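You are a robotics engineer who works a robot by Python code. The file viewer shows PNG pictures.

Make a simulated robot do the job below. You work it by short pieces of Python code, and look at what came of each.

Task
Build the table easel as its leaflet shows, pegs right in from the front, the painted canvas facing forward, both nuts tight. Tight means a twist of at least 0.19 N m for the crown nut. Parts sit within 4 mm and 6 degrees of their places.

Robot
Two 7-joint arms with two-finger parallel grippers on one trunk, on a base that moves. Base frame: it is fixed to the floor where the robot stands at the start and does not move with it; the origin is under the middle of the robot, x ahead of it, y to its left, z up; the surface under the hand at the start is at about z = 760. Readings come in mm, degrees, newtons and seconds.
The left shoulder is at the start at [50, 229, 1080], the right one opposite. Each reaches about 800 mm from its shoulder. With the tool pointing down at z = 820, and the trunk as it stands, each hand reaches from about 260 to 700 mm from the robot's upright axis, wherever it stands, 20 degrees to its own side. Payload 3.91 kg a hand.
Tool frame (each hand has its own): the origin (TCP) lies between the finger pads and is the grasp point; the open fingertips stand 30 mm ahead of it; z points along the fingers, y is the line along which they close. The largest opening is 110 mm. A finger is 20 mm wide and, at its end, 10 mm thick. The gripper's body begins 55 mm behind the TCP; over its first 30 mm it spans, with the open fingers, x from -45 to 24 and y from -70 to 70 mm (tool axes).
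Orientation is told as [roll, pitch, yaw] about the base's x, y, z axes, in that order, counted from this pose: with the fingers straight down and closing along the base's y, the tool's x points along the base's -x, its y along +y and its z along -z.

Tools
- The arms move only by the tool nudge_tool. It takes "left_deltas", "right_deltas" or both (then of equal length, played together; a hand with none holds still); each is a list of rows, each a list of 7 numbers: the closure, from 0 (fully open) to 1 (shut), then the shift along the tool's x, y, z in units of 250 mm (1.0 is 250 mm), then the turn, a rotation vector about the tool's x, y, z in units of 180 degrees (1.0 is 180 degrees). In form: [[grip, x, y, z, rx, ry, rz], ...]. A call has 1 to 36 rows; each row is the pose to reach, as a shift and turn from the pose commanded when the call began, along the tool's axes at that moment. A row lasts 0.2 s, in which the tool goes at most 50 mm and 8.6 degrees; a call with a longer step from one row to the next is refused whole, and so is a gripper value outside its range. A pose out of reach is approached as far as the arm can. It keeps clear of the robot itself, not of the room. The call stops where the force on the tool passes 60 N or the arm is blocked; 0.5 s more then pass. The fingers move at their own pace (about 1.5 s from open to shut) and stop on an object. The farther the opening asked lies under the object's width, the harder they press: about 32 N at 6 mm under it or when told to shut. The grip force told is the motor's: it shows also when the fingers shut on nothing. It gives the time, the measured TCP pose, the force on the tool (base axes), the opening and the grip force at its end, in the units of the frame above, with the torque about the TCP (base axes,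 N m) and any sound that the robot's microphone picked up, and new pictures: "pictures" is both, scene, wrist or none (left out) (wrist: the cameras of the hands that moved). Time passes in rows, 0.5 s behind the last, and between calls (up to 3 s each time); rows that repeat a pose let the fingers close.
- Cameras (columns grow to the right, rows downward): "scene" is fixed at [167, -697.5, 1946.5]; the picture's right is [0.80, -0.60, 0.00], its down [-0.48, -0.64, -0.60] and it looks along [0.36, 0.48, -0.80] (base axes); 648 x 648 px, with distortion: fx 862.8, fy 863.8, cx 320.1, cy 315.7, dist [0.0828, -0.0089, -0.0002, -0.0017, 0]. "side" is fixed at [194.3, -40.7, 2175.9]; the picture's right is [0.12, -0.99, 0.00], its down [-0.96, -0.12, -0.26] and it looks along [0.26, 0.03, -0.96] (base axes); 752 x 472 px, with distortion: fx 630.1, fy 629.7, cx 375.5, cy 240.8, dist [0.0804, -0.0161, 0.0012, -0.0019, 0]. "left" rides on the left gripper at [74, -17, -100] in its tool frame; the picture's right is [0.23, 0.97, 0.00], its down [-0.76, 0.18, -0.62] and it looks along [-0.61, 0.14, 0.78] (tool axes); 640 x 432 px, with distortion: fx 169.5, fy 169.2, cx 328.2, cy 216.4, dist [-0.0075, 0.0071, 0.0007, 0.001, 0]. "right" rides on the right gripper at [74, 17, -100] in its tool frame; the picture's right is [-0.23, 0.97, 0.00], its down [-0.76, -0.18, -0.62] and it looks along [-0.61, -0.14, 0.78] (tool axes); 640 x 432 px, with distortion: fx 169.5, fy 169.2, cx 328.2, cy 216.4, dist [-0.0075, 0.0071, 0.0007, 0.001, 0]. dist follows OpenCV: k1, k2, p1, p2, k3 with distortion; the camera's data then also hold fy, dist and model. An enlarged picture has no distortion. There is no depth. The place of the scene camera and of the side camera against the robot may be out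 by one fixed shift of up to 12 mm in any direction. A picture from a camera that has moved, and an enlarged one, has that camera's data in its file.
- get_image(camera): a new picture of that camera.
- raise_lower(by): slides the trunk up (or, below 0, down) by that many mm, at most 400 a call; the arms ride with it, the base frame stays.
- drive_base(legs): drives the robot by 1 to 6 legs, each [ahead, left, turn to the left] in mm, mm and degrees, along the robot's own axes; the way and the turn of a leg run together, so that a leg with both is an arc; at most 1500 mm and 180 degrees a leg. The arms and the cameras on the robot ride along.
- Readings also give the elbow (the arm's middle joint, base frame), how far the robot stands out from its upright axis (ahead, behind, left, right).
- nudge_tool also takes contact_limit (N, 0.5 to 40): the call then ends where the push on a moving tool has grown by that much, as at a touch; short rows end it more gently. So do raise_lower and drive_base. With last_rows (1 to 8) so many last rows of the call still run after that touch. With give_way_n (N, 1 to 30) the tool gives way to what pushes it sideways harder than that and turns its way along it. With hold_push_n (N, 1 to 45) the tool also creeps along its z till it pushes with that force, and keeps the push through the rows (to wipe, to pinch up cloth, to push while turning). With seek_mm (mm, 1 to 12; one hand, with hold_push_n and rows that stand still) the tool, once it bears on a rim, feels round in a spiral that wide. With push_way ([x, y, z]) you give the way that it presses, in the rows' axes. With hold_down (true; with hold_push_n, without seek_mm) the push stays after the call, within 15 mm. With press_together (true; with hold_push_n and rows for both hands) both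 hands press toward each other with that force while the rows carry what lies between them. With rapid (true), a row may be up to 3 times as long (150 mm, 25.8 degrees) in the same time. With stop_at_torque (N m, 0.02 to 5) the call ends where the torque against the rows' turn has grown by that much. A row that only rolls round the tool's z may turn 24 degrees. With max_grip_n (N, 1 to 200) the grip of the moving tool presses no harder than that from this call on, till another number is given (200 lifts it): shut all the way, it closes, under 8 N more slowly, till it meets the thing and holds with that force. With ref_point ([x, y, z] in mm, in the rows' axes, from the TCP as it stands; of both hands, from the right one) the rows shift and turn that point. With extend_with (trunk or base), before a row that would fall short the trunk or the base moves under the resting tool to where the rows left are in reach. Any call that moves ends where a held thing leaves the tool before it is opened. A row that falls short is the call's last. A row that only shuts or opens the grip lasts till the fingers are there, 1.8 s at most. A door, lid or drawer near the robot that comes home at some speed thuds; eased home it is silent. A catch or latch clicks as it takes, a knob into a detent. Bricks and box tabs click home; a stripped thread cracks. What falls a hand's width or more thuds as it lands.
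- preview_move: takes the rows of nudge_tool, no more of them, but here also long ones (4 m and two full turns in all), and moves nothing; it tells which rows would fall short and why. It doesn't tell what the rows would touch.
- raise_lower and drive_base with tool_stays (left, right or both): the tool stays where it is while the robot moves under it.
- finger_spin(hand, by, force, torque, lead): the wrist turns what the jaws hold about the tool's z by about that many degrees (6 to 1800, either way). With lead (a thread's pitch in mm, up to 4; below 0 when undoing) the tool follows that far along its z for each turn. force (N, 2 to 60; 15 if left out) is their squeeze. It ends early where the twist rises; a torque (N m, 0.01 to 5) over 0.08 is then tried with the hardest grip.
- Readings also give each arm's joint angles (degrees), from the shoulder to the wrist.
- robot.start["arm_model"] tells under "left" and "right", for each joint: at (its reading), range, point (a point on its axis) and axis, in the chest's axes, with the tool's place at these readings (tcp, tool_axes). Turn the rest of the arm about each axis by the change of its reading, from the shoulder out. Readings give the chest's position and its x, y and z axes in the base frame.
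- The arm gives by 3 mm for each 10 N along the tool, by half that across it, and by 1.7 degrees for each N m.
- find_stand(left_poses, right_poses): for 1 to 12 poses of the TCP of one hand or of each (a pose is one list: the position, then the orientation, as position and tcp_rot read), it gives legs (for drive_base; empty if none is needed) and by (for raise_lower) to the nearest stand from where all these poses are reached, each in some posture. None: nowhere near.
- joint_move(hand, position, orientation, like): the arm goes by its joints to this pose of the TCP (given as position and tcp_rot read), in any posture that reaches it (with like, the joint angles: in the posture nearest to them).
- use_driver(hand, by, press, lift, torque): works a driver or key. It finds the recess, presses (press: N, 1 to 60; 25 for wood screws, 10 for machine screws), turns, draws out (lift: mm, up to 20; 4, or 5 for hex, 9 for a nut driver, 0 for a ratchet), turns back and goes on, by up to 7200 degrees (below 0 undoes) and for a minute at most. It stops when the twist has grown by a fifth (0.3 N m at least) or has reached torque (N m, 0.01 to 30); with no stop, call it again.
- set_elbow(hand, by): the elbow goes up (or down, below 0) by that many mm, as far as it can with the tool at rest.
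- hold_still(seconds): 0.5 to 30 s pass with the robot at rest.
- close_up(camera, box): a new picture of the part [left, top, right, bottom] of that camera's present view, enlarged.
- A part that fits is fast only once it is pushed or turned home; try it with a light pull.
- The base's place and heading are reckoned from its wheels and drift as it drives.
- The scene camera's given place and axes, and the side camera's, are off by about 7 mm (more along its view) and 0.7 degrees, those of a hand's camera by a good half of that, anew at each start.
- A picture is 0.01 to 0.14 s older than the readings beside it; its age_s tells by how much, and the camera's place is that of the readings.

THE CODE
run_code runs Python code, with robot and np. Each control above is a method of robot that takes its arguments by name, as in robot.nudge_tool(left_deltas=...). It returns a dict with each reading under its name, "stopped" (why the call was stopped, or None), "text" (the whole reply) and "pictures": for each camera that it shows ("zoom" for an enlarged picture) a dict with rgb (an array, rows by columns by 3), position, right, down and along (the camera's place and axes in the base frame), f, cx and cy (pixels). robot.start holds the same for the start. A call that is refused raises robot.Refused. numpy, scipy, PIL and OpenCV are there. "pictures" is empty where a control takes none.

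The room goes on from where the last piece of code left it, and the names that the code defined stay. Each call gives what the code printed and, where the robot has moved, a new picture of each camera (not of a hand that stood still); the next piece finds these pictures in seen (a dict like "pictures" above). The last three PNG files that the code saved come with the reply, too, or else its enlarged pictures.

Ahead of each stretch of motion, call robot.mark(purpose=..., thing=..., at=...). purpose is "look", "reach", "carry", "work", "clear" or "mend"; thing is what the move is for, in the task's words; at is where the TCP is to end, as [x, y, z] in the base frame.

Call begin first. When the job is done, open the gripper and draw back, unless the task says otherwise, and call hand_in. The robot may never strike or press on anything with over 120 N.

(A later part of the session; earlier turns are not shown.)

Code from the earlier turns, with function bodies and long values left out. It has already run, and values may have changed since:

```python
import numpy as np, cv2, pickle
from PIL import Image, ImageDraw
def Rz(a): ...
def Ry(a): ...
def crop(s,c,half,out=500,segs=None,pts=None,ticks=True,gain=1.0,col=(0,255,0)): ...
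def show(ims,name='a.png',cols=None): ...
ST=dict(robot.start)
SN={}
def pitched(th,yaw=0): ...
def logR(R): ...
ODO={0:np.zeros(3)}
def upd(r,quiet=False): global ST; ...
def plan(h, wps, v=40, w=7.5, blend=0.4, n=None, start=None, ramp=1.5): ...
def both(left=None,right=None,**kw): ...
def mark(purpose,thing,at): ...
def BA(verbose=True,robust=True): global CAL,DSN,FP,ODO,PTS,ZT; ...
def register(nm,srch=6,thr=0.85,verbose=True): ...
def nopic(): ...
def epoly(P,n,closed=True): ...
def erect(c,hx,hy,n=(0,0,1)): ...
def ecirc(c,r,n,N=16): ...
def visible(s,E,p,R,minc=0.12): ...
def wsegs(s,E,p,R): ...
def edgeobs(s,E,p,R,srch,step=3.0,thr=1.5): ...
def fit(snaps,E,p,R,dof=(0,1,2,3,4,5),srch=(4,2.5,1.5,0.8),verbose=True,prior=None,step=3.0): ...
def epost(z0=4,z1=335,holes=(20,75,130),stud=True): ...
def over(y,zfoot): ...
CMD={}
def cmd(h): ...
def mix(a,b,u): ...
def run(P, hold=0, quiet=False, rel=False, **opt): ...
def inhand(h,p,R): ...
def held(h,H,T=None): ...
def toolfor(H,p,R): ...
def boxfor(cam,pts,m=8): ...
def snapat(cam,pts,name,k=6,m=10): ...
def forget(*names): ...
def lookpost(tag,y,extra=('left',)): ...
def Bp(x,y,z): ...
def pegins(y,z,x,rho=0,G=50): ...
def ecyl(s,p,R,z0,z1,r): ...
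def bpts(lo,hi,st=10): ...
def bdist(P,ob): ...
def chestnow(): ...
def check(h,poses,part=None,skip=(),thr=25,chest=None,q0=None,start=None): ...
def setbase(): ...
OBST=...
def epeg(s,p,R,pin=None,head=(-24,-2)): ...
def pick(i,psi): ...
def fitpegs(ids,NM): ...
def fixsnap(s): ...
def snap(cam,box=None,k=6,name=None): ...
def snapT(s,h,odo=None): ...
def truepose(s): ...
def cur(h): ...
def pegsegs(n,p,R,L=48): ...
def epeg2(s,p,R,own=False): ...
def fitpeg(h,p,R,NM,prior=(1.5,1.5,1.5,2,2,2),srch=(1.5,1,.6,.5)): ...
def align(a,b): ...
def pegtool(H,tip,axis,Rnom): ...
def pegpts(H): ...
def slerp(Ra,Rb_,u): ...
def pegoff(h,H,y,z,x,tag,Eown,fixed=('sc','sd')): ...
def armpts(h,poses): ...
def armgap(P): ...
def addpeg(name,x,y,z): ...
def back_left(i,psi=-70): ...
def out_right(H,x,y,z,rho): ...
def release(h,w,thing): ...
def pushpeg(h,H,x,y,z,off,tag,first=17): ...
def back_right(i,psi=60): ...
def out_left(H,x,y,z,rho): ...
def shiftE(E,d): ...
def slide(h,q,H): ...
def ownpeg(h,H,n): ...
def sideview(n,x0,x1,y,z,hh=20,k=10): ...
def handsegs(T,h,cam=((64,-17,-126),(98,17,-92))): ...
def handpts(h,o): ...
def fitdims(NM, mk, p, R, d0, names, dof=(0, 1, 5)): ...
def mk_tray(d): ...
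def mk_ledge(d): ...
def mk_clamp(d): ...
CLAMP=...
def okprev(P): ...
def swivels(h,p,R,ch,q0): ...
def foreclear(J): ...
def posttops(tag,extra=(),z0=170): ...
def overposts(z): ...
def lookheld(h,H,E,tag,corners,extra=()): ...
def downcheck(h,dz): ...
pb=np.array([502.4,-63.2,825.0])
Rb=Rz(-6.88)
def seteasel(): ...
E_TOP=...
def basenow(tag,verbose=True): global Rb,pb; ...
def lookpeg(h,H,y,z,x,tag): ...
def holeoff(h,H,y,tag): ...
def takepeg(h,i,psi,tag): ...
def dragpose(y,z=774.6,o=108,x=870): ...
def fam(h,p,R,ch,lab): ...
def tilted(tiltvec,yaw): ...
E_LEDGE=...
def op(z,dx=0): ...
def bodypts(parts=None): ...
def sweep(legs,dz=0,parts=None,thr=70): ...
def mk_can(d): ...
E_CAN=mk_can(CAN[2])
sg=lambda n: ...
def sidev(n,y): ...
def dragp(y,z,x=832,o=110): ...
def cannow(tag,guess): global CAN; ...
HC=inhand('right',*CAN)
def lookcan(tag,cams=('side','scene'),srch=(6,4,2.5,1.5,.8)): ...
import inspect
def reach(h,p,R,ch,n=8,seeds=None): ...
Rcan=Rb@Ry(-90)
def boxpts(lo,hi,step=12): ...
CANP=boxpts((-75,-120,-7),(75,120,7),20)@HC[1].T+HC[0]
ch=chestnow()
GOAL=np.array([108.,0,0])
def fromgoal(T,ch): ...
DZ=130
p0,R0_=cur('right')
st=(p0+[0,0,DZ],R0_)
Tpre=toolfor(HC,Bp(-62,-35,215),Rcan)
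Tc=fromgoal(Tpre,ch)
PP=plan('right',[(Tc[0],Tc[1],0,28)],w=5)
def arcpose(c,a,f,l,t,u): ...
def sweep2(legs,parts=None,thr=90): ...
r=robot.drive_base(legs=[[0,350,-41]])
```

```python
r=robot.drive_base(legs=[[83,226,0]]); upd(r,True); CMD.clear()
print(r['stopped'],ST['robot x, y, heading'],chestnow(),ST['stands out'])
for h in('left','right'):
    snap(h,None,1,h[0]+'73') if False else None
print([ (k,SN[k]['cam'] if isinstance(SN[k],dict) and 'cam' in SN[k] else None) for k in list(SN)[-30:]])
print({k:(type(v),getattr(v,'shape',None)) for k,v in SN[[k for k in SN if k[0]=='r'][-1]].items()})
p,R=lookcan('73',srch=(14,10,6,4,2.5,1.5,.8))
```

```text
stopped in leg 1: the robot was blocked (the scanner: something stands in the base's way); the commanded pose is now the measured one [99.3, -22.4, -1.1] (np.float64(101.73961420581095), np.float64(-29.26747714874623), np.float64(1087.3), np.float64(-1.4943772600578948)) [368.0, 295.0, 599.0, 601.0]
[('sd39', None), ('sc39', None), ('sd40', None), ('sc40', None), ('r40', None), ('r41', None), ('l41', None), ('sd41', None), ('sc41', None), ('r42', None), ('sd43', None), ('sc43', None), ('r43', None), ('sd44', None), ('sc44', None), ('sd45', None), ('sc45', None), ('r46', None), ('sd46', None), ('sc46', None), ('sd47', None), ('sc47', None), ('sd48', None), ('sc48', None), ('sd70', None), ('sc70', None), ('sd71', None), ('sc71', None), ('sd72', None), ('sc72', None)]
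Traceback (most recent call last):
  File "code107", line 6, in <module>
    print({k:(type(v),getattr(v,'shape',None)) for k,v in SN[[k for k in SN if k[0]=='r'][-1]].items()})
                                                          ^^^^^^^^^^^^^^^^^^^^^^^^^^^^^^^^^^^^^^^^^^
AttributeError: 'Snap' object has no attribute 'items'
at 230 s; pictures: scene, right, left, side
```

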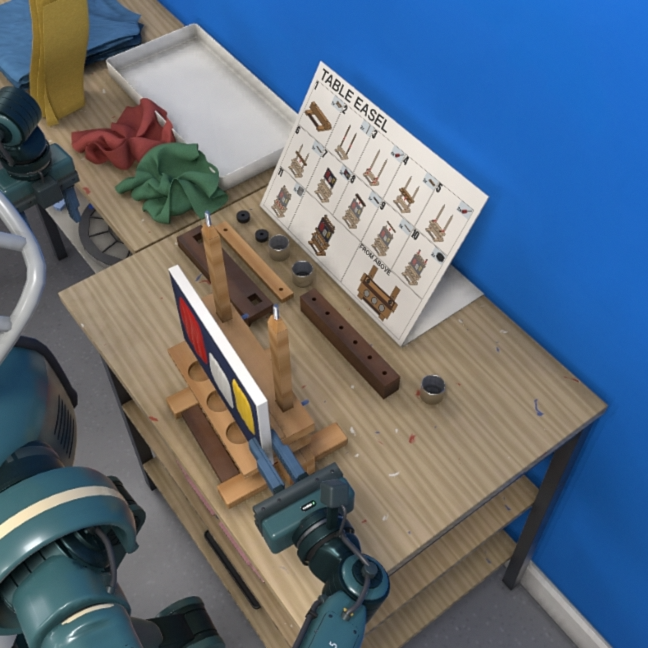

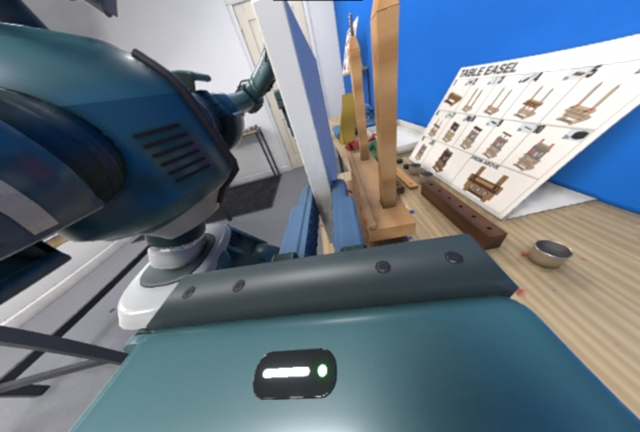

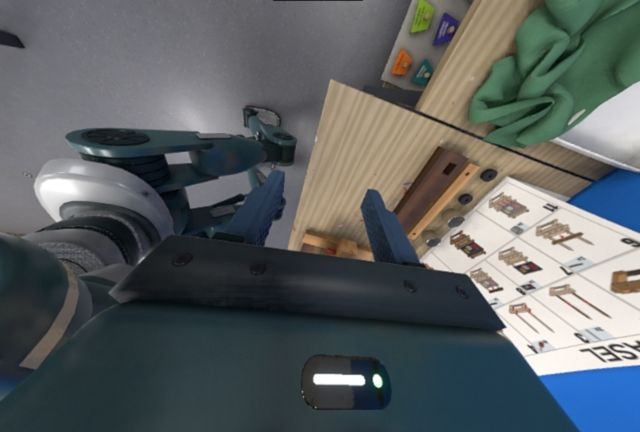

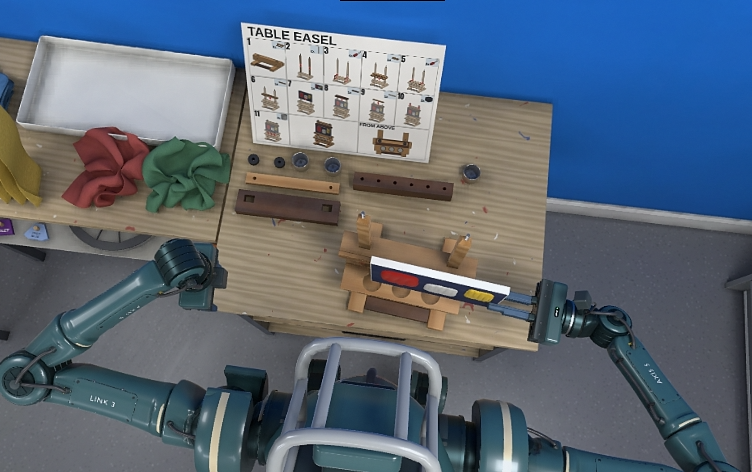

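```python
print(vars(SN['r46']).keys(), {k:v for k,v in vars(SN['r46']).items() if not hasattr(v,'shape') or np.size(v)<10})
p,R=lookcan('73',srch=(14,10,6,4,2.5,1.5,.8))
# first guess of the drift from the canvas
p0,R0_=held('right',HC); da=np.degrees(logR(R@R0_.T))[2]
print(p-p0,da,ODO[3])
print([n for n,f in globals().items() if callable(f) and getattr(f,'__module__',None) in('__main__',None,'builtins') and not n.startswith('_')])
```

```text
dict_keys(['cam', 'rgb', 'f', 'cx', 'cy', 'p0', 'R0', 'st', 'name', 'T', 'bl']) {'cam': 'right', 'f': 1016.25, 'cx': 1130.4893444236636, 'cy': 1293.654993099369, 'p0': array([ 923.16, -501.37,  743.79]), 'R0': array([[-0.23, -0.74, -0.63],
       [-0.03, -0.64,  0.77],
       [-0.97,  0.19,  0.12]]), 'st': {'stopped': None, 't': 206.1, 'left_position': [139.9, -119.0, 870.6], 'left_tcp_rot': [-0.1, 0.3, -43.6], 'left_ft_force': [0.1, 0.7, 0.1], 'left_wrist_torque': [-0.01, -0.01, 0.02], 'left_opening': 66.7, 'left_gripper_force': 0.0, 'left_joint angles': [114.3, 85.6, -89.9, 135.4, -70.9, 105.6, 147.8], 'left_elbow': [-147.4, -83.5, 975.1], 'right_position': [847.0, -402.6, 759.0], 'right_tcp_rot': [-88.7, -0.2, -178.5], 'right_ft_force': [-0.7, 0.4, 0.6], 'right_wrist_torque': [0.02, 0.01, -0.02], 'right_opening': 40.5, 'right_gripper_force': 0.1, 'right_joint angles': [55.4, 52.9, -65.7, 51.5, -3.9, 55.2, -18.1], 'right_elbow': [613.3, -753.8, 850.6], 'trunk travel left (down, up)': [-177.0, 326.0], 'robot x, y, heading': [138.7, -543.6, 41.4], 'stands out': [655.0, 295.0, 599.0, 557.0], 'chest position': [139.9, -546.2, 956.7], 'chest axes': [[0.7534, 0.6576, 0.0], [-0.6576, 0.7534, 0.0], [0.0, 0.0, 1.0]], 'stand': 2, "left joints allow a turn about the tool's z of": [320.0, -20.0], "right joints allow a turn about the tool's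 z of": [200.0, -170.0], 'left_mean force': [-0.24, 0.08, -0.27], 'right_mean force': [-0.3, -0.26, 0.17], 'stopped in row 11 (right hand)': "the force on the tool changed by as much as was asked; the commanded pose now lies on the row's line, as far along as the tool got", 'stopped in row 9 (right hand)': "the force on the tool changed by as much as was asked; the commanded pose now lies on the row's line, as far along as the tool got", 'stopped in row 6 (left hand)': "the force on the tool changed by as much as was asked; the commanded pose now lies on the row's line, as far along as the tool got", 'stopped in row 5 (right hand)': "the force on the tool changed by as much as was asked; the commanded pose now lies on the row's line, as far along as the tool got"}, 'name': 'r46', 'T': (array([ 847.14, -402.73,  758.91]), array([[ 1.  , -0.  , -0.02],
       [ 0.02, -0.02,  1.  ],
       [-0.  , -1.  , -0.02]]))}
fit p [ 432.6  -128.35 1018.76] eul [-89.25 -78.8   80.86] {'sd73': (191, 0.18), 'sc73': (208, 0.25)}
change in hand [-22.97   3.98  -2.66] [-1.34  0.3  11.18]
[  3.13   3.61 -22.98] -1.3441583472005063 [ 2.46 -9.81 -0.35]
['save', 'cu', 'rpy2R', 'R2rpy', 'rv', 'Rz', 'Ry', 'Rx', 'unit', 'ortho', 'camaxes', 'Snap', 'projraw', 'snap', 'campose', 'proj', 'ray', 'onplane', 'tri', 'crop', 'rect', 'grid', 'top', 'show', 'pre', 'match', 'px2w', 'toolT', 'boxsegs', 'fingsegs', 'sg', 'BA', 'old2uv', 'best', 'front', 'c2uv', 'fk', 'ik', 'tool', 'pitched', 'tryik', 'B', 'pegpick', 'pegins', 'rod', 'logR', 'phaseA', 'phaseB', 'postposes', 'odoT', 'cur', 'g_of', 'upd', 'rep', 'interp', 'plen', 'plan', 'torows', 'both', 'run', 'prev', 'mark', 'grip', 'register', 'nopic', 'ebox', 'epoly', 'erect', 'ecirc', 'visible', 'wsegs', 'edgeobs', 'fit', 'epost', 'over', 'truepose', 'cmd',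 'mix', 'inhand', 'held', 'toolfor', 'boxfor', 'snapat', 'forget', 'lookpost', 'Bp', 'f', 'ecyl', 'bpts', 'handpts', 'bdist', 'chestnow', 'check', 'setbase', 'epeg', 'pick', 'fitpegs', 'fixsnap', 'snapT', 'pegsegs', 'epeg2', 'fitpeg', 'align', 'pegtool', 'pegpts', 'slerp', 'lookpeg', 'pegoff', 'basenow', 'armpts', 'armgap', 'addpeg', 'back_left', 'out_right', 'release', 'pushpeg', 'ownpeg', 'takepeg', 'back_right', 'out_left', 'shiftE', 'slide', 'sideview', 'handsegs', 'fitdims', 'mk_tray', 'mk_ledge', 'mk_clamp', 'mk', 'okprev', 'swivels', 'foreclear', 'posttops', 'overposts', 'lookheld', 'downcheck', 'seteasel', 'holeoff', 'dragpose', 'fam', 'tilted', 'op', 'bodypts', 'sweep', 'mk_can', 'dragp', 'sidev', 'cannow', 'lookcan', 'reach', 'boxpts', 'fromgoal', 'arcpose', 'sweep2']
at 230 s; pictures: a.png
```

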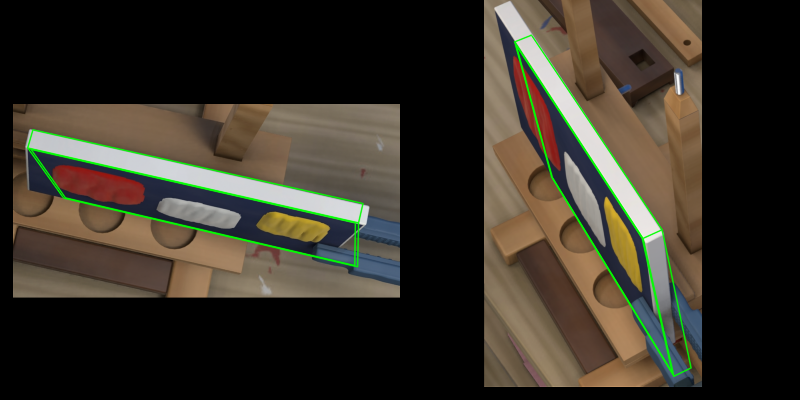

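```python
p0,R0_=held('right',HC)
p,R=fit(['sd73','sc73'],E_CAN,p0+[0,11,0],Rz(.8)@R0_,dof=(0,1,5),srch=(4,3,2,1.2))
p,R=fit(['sd73','sc73'],E_CAN,p,R,srch=(2,1.2,.8),prior=[3,3,3,1,1,1])
print(p-p0,np.degrees(logR(R@R0_.T)))
show([crop(SN[n],p,150,500,wsegs(SN[n],E_CAN,p,R),ticks=False) for n in('sd73','sc73')],'a.png')
# what does ODO do to the canvas?
o=ODO[3].copy(); J=[]
for i in range(3):
    ODO[3]=o.copy(); ODO[3][i]+=1; a,b=held('right',HC); J.append([*(a-p0)[:2],np.degrees(logR(b@R0_.T))[2]])
ODO[3]=o+np.linalg.solve(np.array(J).T,[*(p-p0)[:2],np.degrees(logR(R@R0_.T))[2]]); print(ODO[3],held('right',HC)[0]-p,chestnow())
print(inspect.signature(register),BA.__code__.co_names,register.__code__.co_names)
```

```text
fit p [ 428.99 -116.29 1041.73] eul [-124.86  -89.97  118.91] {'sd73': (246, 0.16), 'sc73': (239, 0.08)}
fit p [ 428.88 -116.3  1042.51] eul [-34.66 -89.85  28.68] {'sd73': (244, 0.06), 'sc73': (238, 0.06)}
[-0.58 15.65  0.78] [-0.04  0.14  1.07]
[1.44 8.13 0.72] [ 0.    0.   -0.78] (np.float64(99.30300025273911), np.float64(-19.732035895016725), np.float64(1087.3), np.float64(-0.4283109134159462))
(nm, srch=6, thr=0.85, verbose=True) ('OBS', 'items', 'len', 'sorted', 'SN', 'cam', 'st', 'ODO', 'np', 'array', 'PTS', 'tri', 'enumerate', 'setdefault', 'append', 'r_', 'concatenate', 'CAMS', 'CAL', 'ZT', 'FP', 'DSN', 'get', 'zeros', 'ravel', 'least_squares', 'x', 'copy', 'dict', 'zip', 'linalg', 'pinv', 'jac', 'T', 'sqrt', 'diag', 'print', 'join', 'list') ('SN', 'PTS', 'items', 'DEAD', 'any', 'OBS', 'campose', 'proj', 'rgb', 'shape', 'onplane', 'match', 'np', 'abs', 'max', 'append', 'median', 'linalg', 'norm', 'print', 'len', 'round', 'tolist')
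at 230 s; pictures: a.png
```

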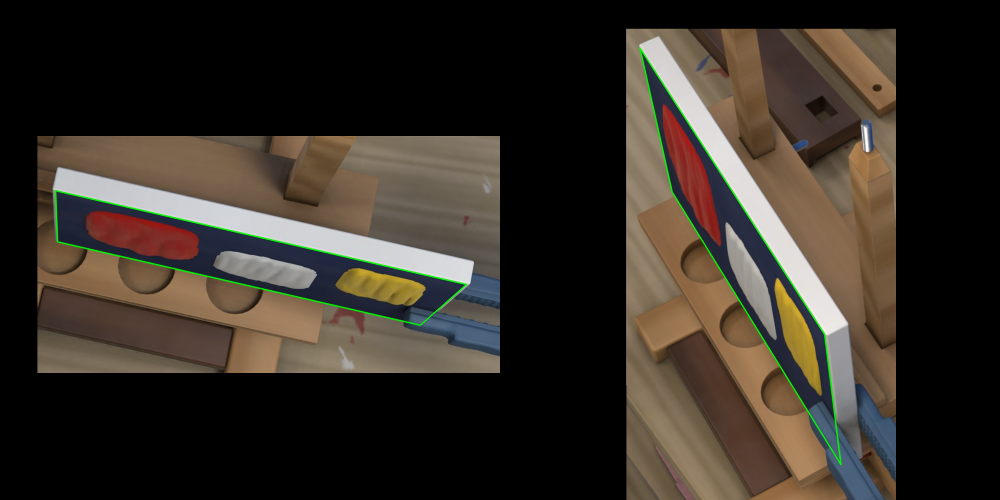

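```python
snap('left',(320,60,640,400),6,'l73'); snap('right',(330,0,640,300),6,'r73')
print(SN['l73'].st['stand'])
o=ODO[3].copy()
register('l73'); register('r73'); BA(False); print(o,ODO[3],chestnow())
p0,R0_=held('right',HC); print(p-p0,np.degrees(logR(R@R0_.T)))
pb_old=(pb.copy(),Rb.copy())
basenow('74')
show([crop(SN[n],Bp(-30,0,80),200,700,wsegs(SN[n],E_TOP,pb,Rb),ticks=False) for n in('sd74','sc74')],'a.png')
```

```text
3
l73 4 {'fcrownL': [-0.7, 1.9], 'fcrownR': [-0.9, 2.3], 't38': [-0.6, 1.9], 't41': [-0.5, 2.0]}
r73 3 {'t11': [-0.0, 1.3], 't19': [-0.8, 0.2], 'fcrownR': [-1.1, 0.3]}
[1.44 8.13 0.72] [1.39 6.63 0.63] (np.float64(99.35546832697324), np.float64(-20.56353113063945), np.float64(1087.2999999999997), np.float64(-0.5123403674549648))
[0.09 0.69 0.78] [-0.09  0.15  0.11]
base moved at L,R [[0.1, 0.1], [-0.3, 0.1]] [504.1 -64.5 825. ] -5.69
at 230 s; pictures: a.png
```

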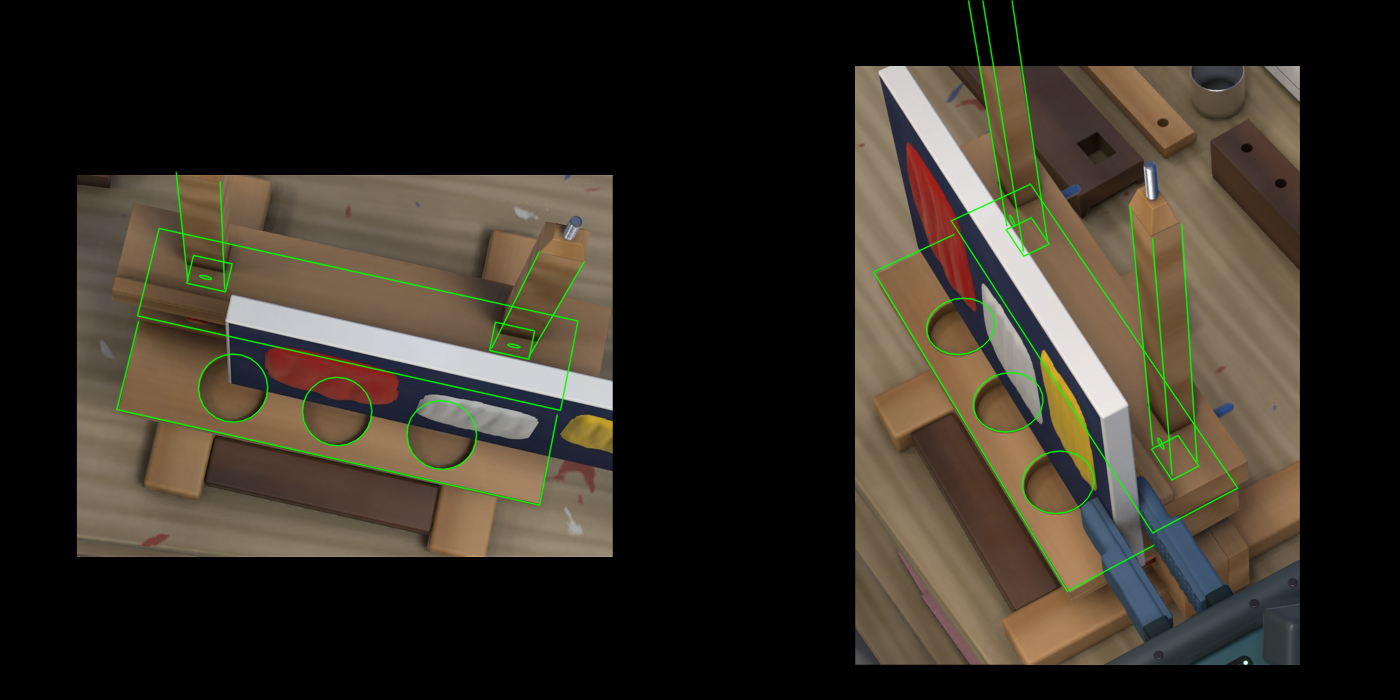

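```python
PT=posttops('75')
pl=Bp(0,0,92)
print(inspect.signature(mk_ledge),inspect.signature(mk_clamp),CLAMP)
for n in('LEDGE','TRAY','HL','LD'):
    if n in globals(): print(n,globals()[n])
print(np.round([e[:2] if len(e)>1 else e for e in E_LEDGE][:3],1) if False else E_LEDGE[:2])
pl,Rl=fit(['sd74','sc74'],E_LEDGE,pl,Rb,dof=(0,1,2,5),srch=(2,1.2,.8))
print('ledge in easel frame',Rb.T@(pl-pb),np.degrees(logR(Rb.T@Rl)))
for y in PT:
    p_,R_=PT[y]; ax=R_[:,2]
    print(y,[ (z,(Rb.T@(p_+ax*(825+z-p_[2])/ax[2]-pb))[:2].round(2).tolist()) for z in(112,160,262)])
show([crop(SN[n],Bp(-10,0,110),170,700,wsegs(SN[n],E_LEDGE,pl,Rl),ticks=False) for n in('sd74','sc74')],'a.png')
```

```text
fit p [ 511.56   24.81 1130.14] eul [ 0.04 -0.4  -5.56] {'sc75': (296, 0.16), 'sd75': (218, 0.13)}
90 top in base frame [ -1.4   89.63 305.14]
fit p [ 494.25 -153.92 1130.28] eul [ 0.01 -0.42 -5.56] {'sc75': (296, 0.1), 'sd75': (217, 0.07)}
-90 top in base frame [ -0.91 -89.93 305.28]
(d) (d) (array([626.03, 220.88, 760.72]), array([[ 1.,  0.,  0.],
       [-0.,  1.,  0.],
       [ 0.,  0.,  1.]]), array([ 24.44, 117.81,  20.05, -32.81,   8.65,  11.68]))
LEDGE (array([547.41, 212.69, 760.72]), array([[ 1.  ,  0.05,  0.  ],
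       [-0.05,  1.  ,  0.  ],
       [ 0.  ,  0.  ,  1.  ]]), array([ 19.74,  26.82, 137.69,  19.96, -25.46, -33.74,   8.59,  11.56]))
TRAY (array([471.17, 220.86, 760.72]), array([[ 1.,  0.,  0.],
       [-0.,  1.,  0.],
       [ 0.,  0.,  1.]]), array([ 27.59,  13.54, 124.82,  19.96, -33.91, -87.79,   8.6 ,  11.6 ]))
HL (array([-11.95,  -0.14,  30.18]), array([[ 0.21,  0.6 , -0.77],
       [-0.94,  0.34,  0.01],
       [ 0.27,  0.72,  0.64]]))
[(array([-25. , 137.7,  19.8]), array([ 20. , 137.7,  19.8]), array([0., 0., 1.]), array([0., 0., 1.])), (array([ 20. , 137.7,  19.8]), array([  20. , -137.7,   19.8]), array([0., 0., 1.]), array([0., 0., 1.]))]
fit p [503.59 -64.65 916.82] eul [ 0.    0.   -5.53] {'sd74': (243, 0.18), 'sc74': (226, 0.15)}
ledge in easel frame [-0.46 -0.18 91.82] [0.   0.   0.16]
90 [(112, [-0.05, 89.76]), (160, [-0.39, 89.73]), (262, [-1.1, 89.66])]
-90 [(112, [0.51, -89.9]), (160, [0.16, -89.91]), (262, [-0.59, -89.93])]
at 230 s; pictures: a.png
```

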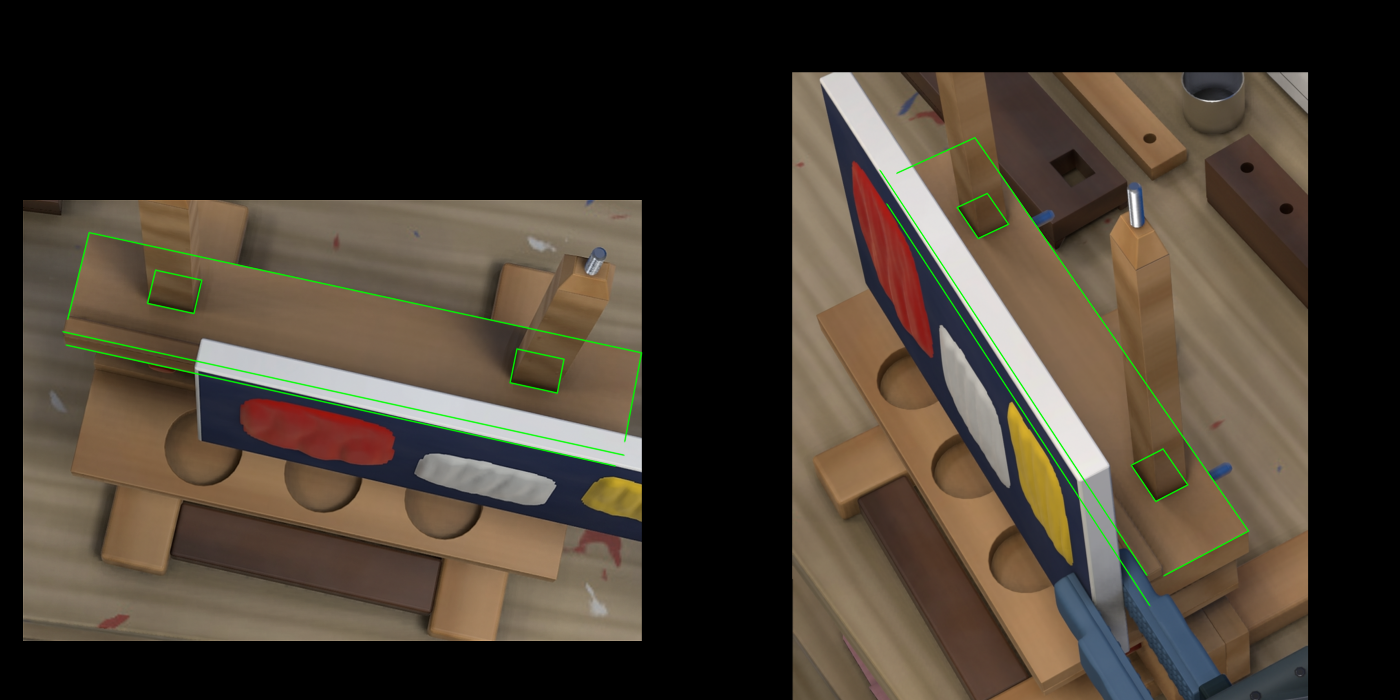

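```python
Rb=Rz(-5.58); seteasel(); Rcan=Rb@Ry(-90)
HC=inhand('right',*fit(['sd73','sc73'],E_CAN,p,R,srch=(1,.8),prior=[3,3,3,1,1,1],verbose=False)); print(HC)
CANP=boxpts((-75,-120,-7),(75,120,7),10)@HC[1].T+HC[0]
T1=toolfor(HC,Bp(-38,-12,203),Rcan); T2=toolfor(HC,Bp(-21.5,-6.5,199),Rcan)
gcl=CLAMP[0]+[-6.4,0,32.5]; Rg=pitched(0,270)
PR=plan('right',[(T1[0],T1[1],0,16),(T2[0],T2[1],0,6)],w=4)
PL=plan('left',[(gcl+[-25,5,75],Rg,67,32),(gcl+[0,0,36],Rg,67,16)],w=4)
check('right',PR,CANP,thr=20); check('left',PL,thr=40)
P=both(left=[(gcl+[-25,5,75],Rg,67,32),(gcl+[0,0,36],Rg,67,16)],right=[(T1[0],T1[1],0,16),(T2[0],T2[1],0,6)],w=4)
print({h:len(v) for h,v in P.items()}); okprev(P); armgap(P)
nopic()
```

```text
(array([ 29.61,   0.  , 132.36]), array([[ 1.  , -0.01,  0.  ],
       [ 0.  , -0.  , -1.  ],
       [ 0.01,  1.  , -0.  ]]))
right 8 rows; ik margin 20 err 0.0 q [ 32.  78. -45. 118. -10.  48. -98.] el [ 199. -550. 1027.] {'part/lip': (4, 7), 'part/postL': (6, 7), 'part/postR': (6, 7), 'fing/postR': (8, 7), 'part/ledge': (12, 7)}
left 13 rows; ik margin 9 err 0.0 q [  92.   43. -105.   86.  -88.   76.  133.] el [ 392.  405. 1089.] {'fing/clamp': (14, 12), 'fing/crown': (26, 12), 'fing/table': (39, 12)}
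{'left': 13, 'right': 13}
arm gap 342 at 0
at 230 s; pictures: scene, side, z.png
```

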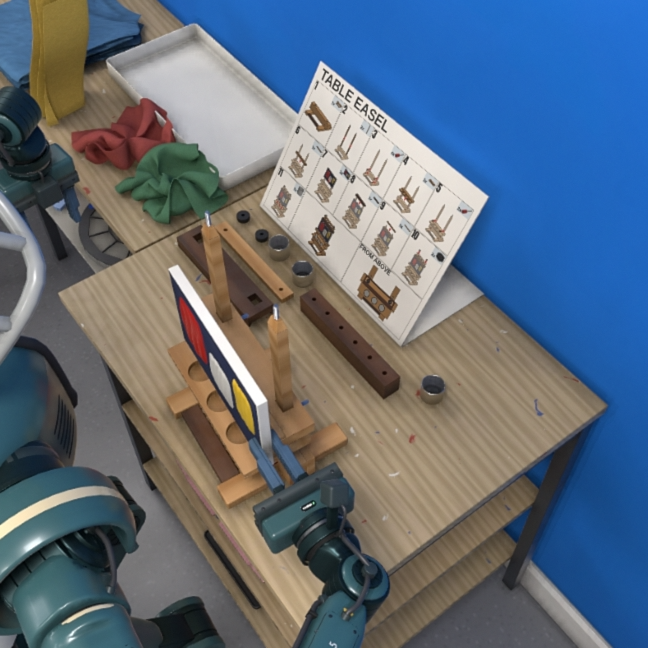

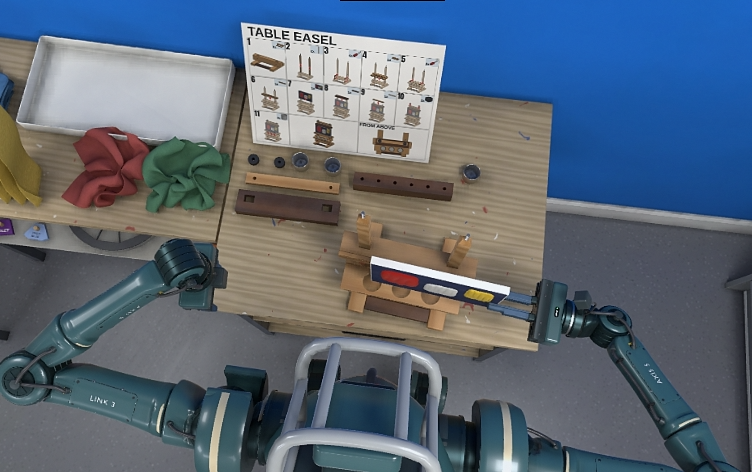

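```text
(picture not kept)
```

```python
mark('carry','canvas',T2[0]); run(P)
def canrel(p,R):
    print('canvas in easel frame',(Rb.T@(p-pb)).round(2),'turn',np.degrees(logR(Rb.T@R@Ry(90))).round(2))
p,R=lookcan('76',srch=(3,2,1.2,.8)); canrel(p,R)
snap('right',(250,0,480,260),6,'r76')
s=SN['r76']
show([crop(SN[n],p,150,500,wsegs(SN[n],E_CAN,p,R),ticks=False) for n in('sd76','sc76')],'a.png')
Image.fromarray(s.rgb).resize((s.rgb.shape[1]*2//3,s.rgb.shape[0]*2//3),Image.LANCZOS).save('b.png')
```

```text
t 232.6 stopped: None
 l p [619.7 220.5 828.9] rpy [ -0.1  -0.2 -89.8] F [0.0, 0.7, -0.1] T [0.02, -0.03, 0.03] open 66.7 g 0.1 q [89, 44, -101, 86, -90, 78, 133] el [393, 400, 1076]
 r p [ 469.7 -200.4  994.7] rpy [136.   89.6  40.6] F [-0.2, -0.2, -1.0] T [-0.2, 0.01, -0.01] open 13.5 g 32.4 q [32, 78, -46, 118, -9, 48, -98] el [193, -555, 1027]
 chest [98.8, -22.2, 1087.1] {"left joints allow a turn about the tool's z of": [300.0, -40.0], "right joints allow a turn about the tool's z of": [280.0, -120.0], 'stops so far': 1}
 left rows 13 miss [ 0.1 -0.4 -0.3] rot [-0.2  0.1  0.2]
 right rows 13 miss [0.4 0.1 1.1] rot [-0.  -0.1  0.2]
fit p [ 481.34  -69.1  1023.28] eul [-132.9   -89.9   127.46] {'sd76': (244, 0.09), 'sc76': (236, 0.08)}
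change in hand [-1.69 -0.41  0.52] [-0.09  0.06  0.04]
canvas in easel frame [-22.18  -6.77 198.28] turn [-0.07 -0.07  0.14]
at 233 s; pictures: scene, right, left, side, a.png, b.png
```

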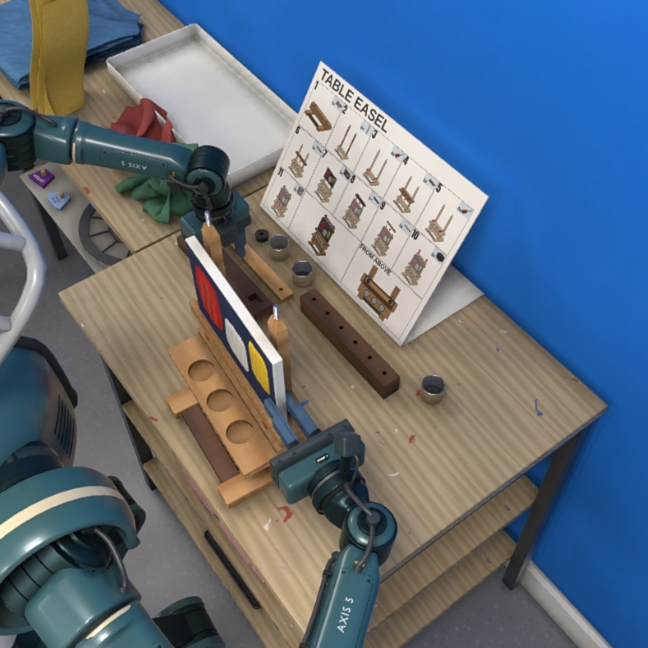

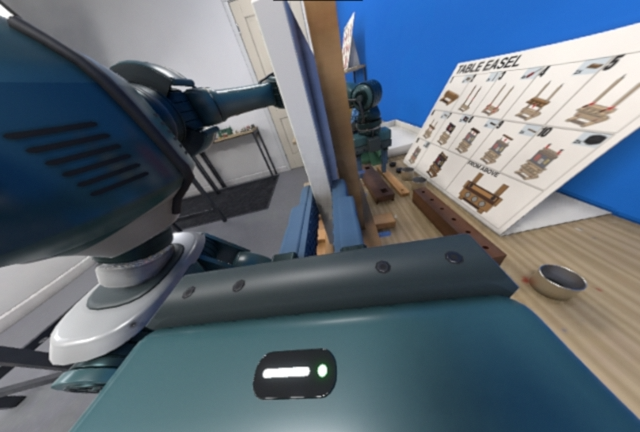

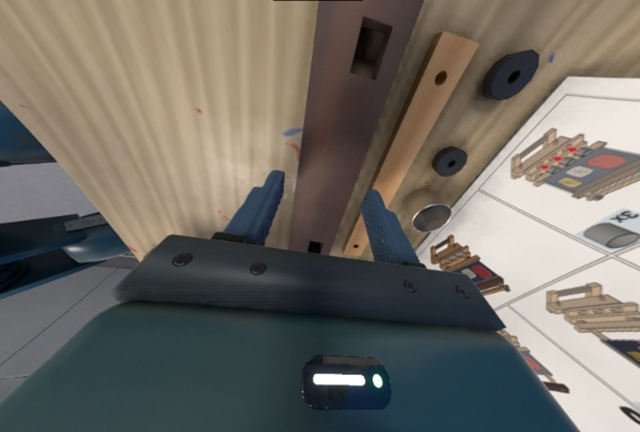

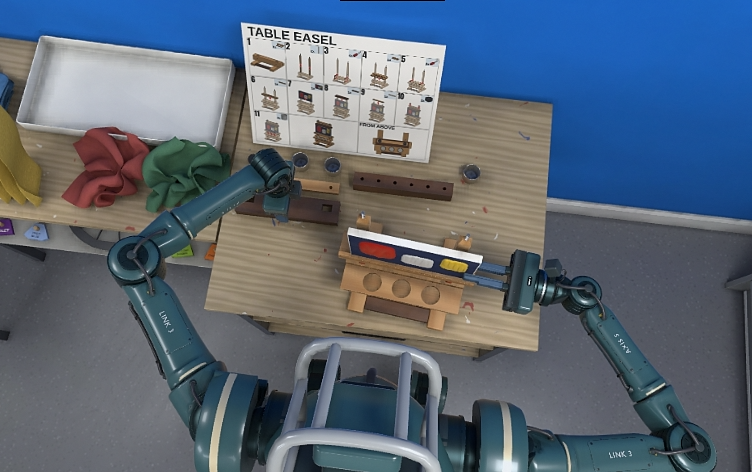

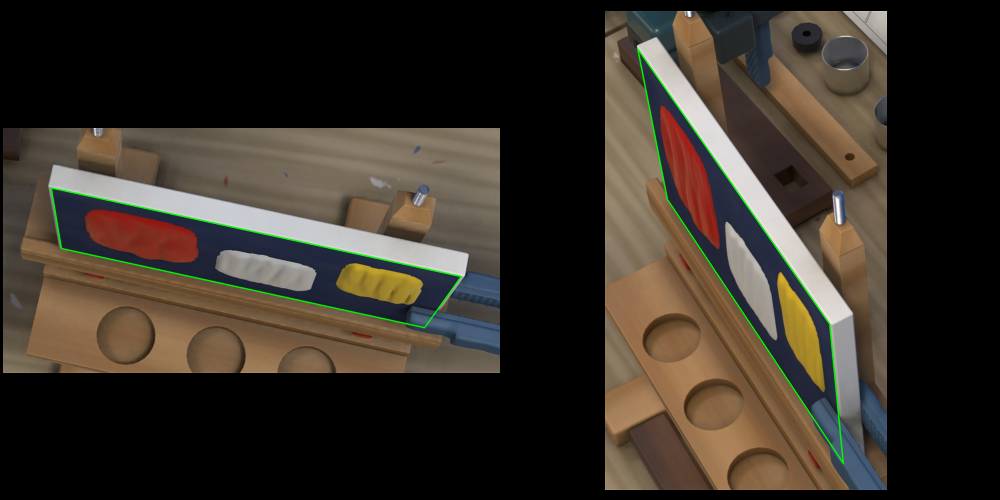

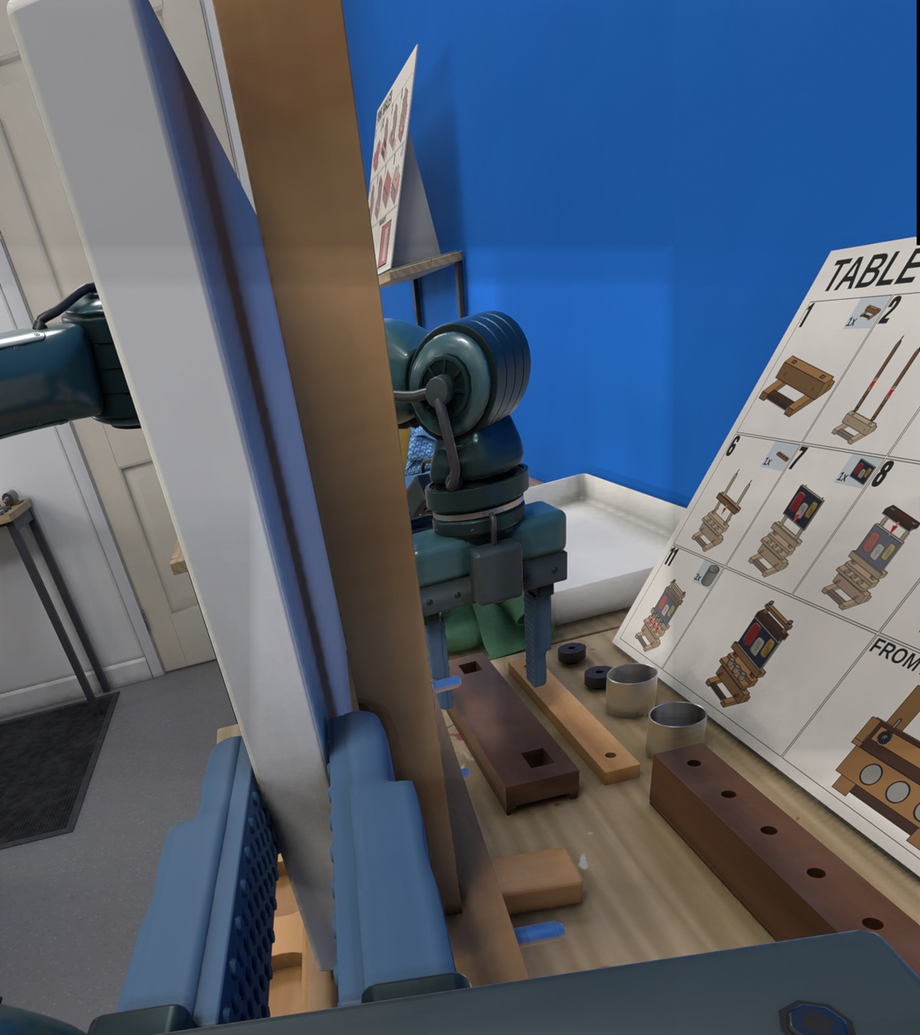

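```python
HC=inhand('right',p,R)
Ta=toolfor(HC,Bp(-16.9,-1.0,196.5),Rcan); Tb=toolfor(HC,Bp(-16.9,-1.0,185.3),Rcan)
PR=plan('right',[(Ta[0],Ta[1],0,3),(Tb[0],Tb[1],0,2)],w=2,blend=0.15)
print(len(PR)); mark('carry','canvas',Tb[0]); run({'right':PR},rel=True,contact_limit=3)
p,R=lookcan('77',srch=(3,2,1.2,.8)); canrel(p,R)
snap('right',(250,0,480,260),6,'r77'); s=SN['r77']
show([crop(SN[n],p,150,500,wsegs(SN[n],E_CAN,p,R),ticks=False) for n in('sd77','sc77')],'a.png')
Image.fromarray(s.rgb).resize((s.rgb.shape[1]//2,s.rgb.shape[0]//2),Image.LANCZOS).save('b.png')
```

```text
10
t 234.8 stopped: None
 l p [620.6 221.3 828.8] rpy [ -0.1  -0.2 -89.8] F [-0.1, 0.5, 0.1] T [0.0, -0.01, -0.01] open 66.7 g 0.0 q [89, 44, -101, 86, -90, 78, 133] el [393, 402, 1081]
 r p [ 474.3 -197.3  981.6] rpy [149.5  89.5  53.9] F [1.1, 0.4, 1.9] T [-0.14, -0.03, 0.01] open 13.5 g 31.8 q [32, 75, -46, 117, -11, 48, -99] el [199, -550, 1018]
 chest [98.7, -22.2, 1087.2] {"right joints allow a turn about the tool's z of": [280.0, -120.0], 'stops so far': 1}
 right rows 10 miss [-1.1 -2.2  0.7] rot [ 0.1 -0.1  0. ]
fit p [ 487.06  -64.37 1009.64] eul [-20.88 -89.4   15.35] {'sd77': (241, 0.06), 'sc77': (243, 0.07)}
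change in hand [-1.6   1.82 -0.86] [0.05 0.66 0.32]
canvas in easel frame [-16.94  -1.5  184.64] turn [-0.21  0.56  0.05]
at 235 s; pictures: scene, right, side, a.png, b.png
```

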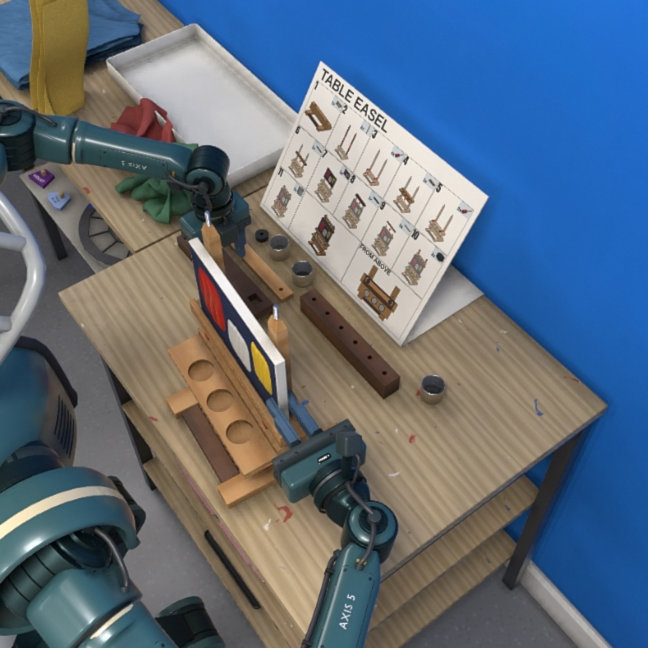

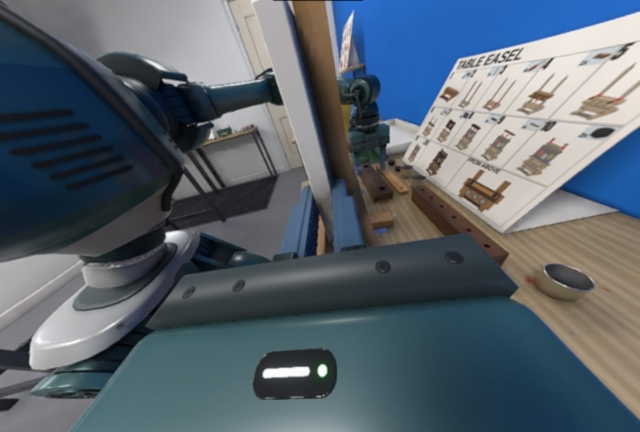

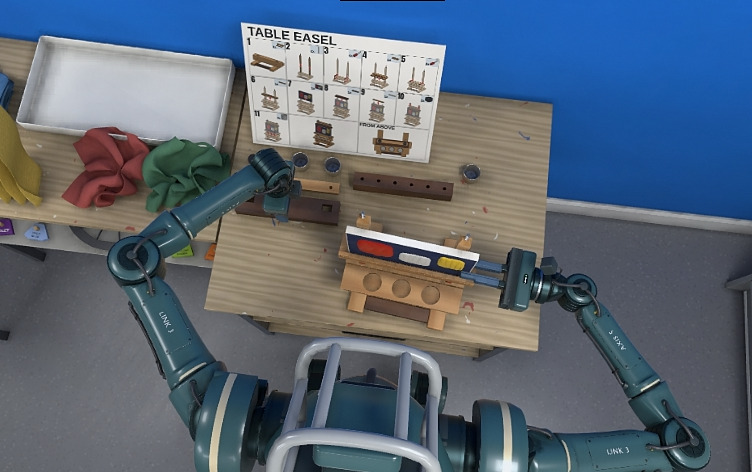

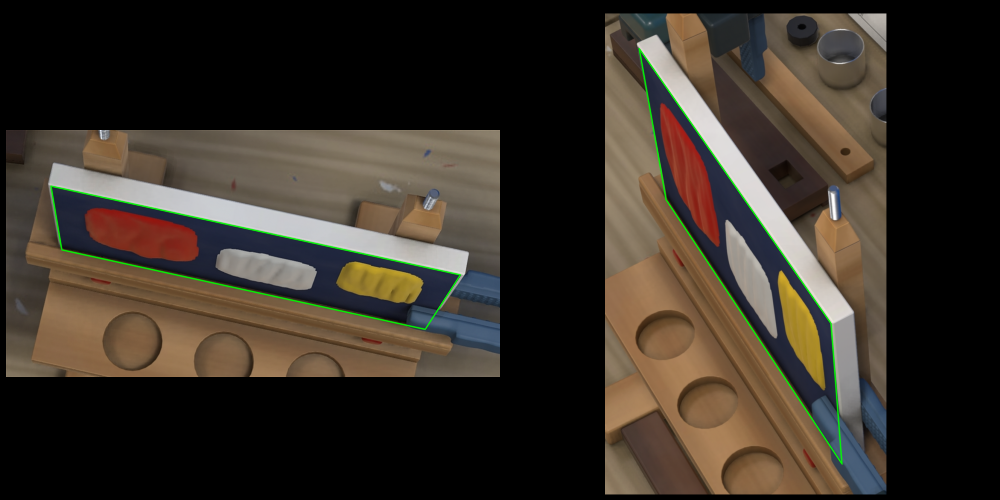

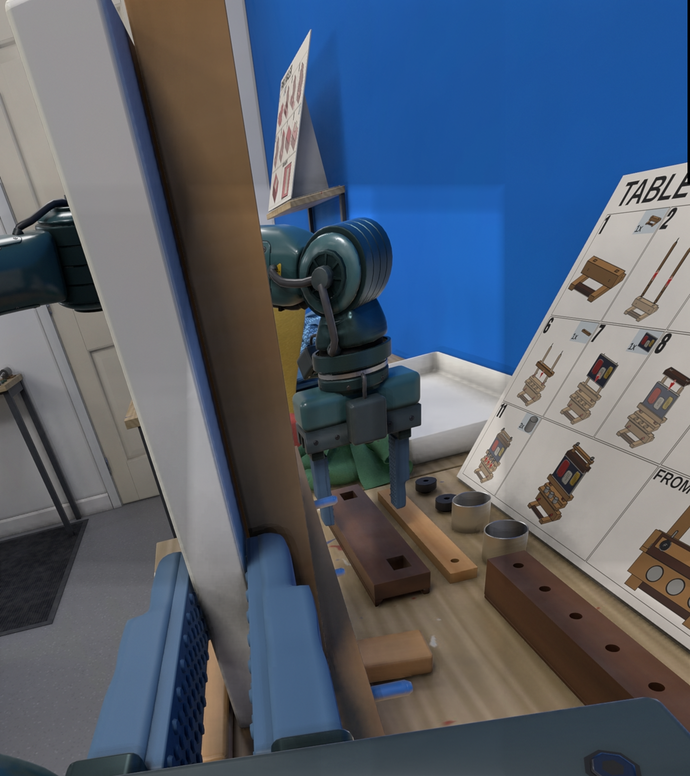

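```python
E_CL=mk_clamp(CLAMP[2]); print(len(E_CL)); 
for e in E_CL: print(np.round(e[0],1),np.round(e[1],1))
snap('left',(250,0,560,300),6,'l78')
pts=[CLAMP[0]+[x,y,z] for x in(-35,120) for y in(-125,125) for z in(0,30)]
snapat('scene',pts,'sc78'); snapat('side',pts,'sd78')
register('l78')
p,R=fit(['l78'],E_CL,CLAMP[0],CLAMP[1],dof=(0,1,5),srch=(3,2,1,.7))
p,R=fit(['sc78','sd78'],E_CL,CLAMP[0],CLAMP[1],dof=(0,1,5),srch=(2,1,.7))
show([crop(SN[n],p+[30,0,0],150,500,wsegs(SN[n],E_CL,p,R),ticks=False) for n in('sd78','sc78','l78')],'a.png')
```

```text
12
[ 20.1 117.8  24.4] [  20.1 -117.8   24.4]
[  20.1 -117.8   24.4] [ -32.8 -117.8   24.4]
[ -32.8 -117.8   24.4] [-32.8 117.8  24.4]
[-32.8 117.8  24.4] [ 20.1 117.8  24.4]
[  8.7 101.7  24.4] [ 8.7 78.3 24.4]
[ 8.7 78.3 24.4] [-8.7 78.3 24.4]
[-8.7 78.3 24.4] [ -8.7 101.7  24.4]
[ -8.7 101.7  24.4] [  8.7 101.7  24.4]
[  8.7 -78.3  24.4] [   8.7 -101.7   24.4]
[   8.7 -101.7   24.4] [  -8.7 -101.7   24.4]
[  -8.7 -101.7   24.4] [ -8.7 -78.3  24.4]
[ -8.7 -78.3  24.4] [  8.7 -78.3  24.4]
l78 3 {'fcrownL': [0.6, -0.4], 'fcrownR': [0.5, 0.6], 't41': [-0.7, -1.1]}
fit p [626.97 220.12 760.72] eul [ 0.    0.   -0.07] {'l78': (185, 0.22)}
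fit p [625.94 220.79 760.72] eul [ 0.    0.   -0.03] {'sc78': (150, 0.12), 'sd78': (207, 0.12)}
at 235 s; pictures: a.png
```

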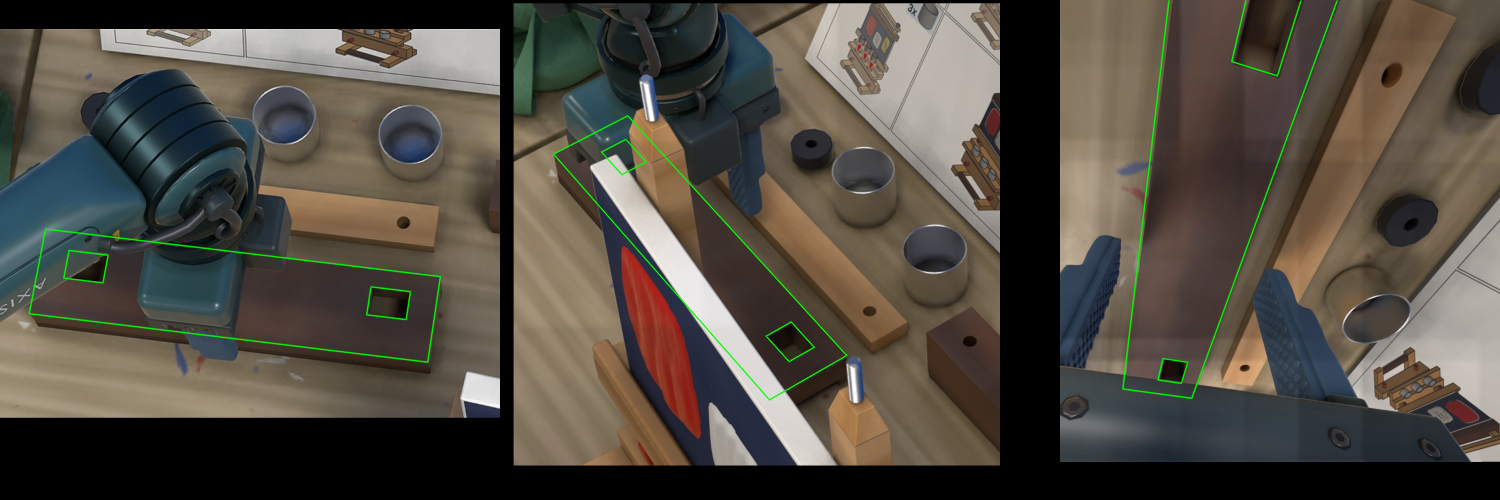

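```python
release('right',28,'canvas')
pr,Rr=cur('right')
gcl=CLAMP[0]+[-5.8,-0.3,33.0]
P=both(left=[(gcl,Rg,67,8)],right=[(pr+Rb@[0,-28,0],Rr,28,10),(pr+Rb@[0,-130,0],Rr,56,26)])
check('left',P['left'],thr=15); okprev(P)
mark('reach','clamp bar',gcl); run(P)
pts=[Bp(-17+x,y,187+z) for x in(-10,10) for y in(-125,125) for z in(-80,80)]
snapat('side',pts,'sd79'); snapat('scene',pts,'sc79')
E_CAN2=[e for e in E_CAN if not(e[0][0]<-70 and e[1][0]<-70)]
p,R=fit(['sd79','sc79'],E_CAN2,Bp(-16.9,-1.5,186.6),Rcan,srch=(2,1.2,.8),prior=[1,3,3,1,1,1]); canrel(p,R); CANF=(p,R)
snap('left',(180,100,480,300),4,'l79')
show([crop(SN[n],p,150,450,wsegs(SN[n],E_CAN2,p,R),ticks=False) for n in('sd79','sc79')],'a.png')
```

```text
released right 28.5 [0.7, 0.0, 0.2] []
left 8 rows; ik margin 37 err 0.0 q [  85.   43. -101.   84.  -92.   75.  132.] el [ 393.  401. 1062.] {'fing/crown': (3, 7), 'fing/table': (3, 7), 'fing/clamp': (5, 2)}
t 238.0 stopped: None
 l p [619.8 222.1 794.8] rpy [ -0.1  -0.3 -90.3] F [-0.7, -0.3, -0.2] T [-0.01, 0.01, -0.02] open 66.7 g 0.0 q [87, 42, -105, 84, -90, 73, 132] el [399, 397, 1072]
 r p [ 463.2 -323.4  981.6] rpy [173.7  89.7  77.5] F [-0.4, 0.2, 0.3] T [-0.03, -0.02, -0.01] open 56.3 g 0.0 q [26, 90, -46, 104, 3, 71, -111] el [155, -564, 1082]
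 chest [98.7, -22.2, 1086.9] {"left joints allow a turn about the tool's z of": [300.0, -40.0], "right joints allow a turn about the tool's z of": [280.0, -60.0], 'stops so far': 1}
 left rows 8 miss [-0.4  1.5  1.1] rot [-0.3  0.1 -0.3]
 right rows 8 miss [0.9 0.6 1.3] rot [-0.   0.2 -0.2]
fit p [ 483.65  -63.96 1035.65] eul [179.89 -87.74 174.7 ] {'sd79': (94, 0.07), 'sc79': (98, 0.03)}
canvas in easel frame [-20.38  -1.43 210.65] turn [ 0.01 -2.26  0.17]
at 238 s; pictures: scene, right, left, side, a.png
```

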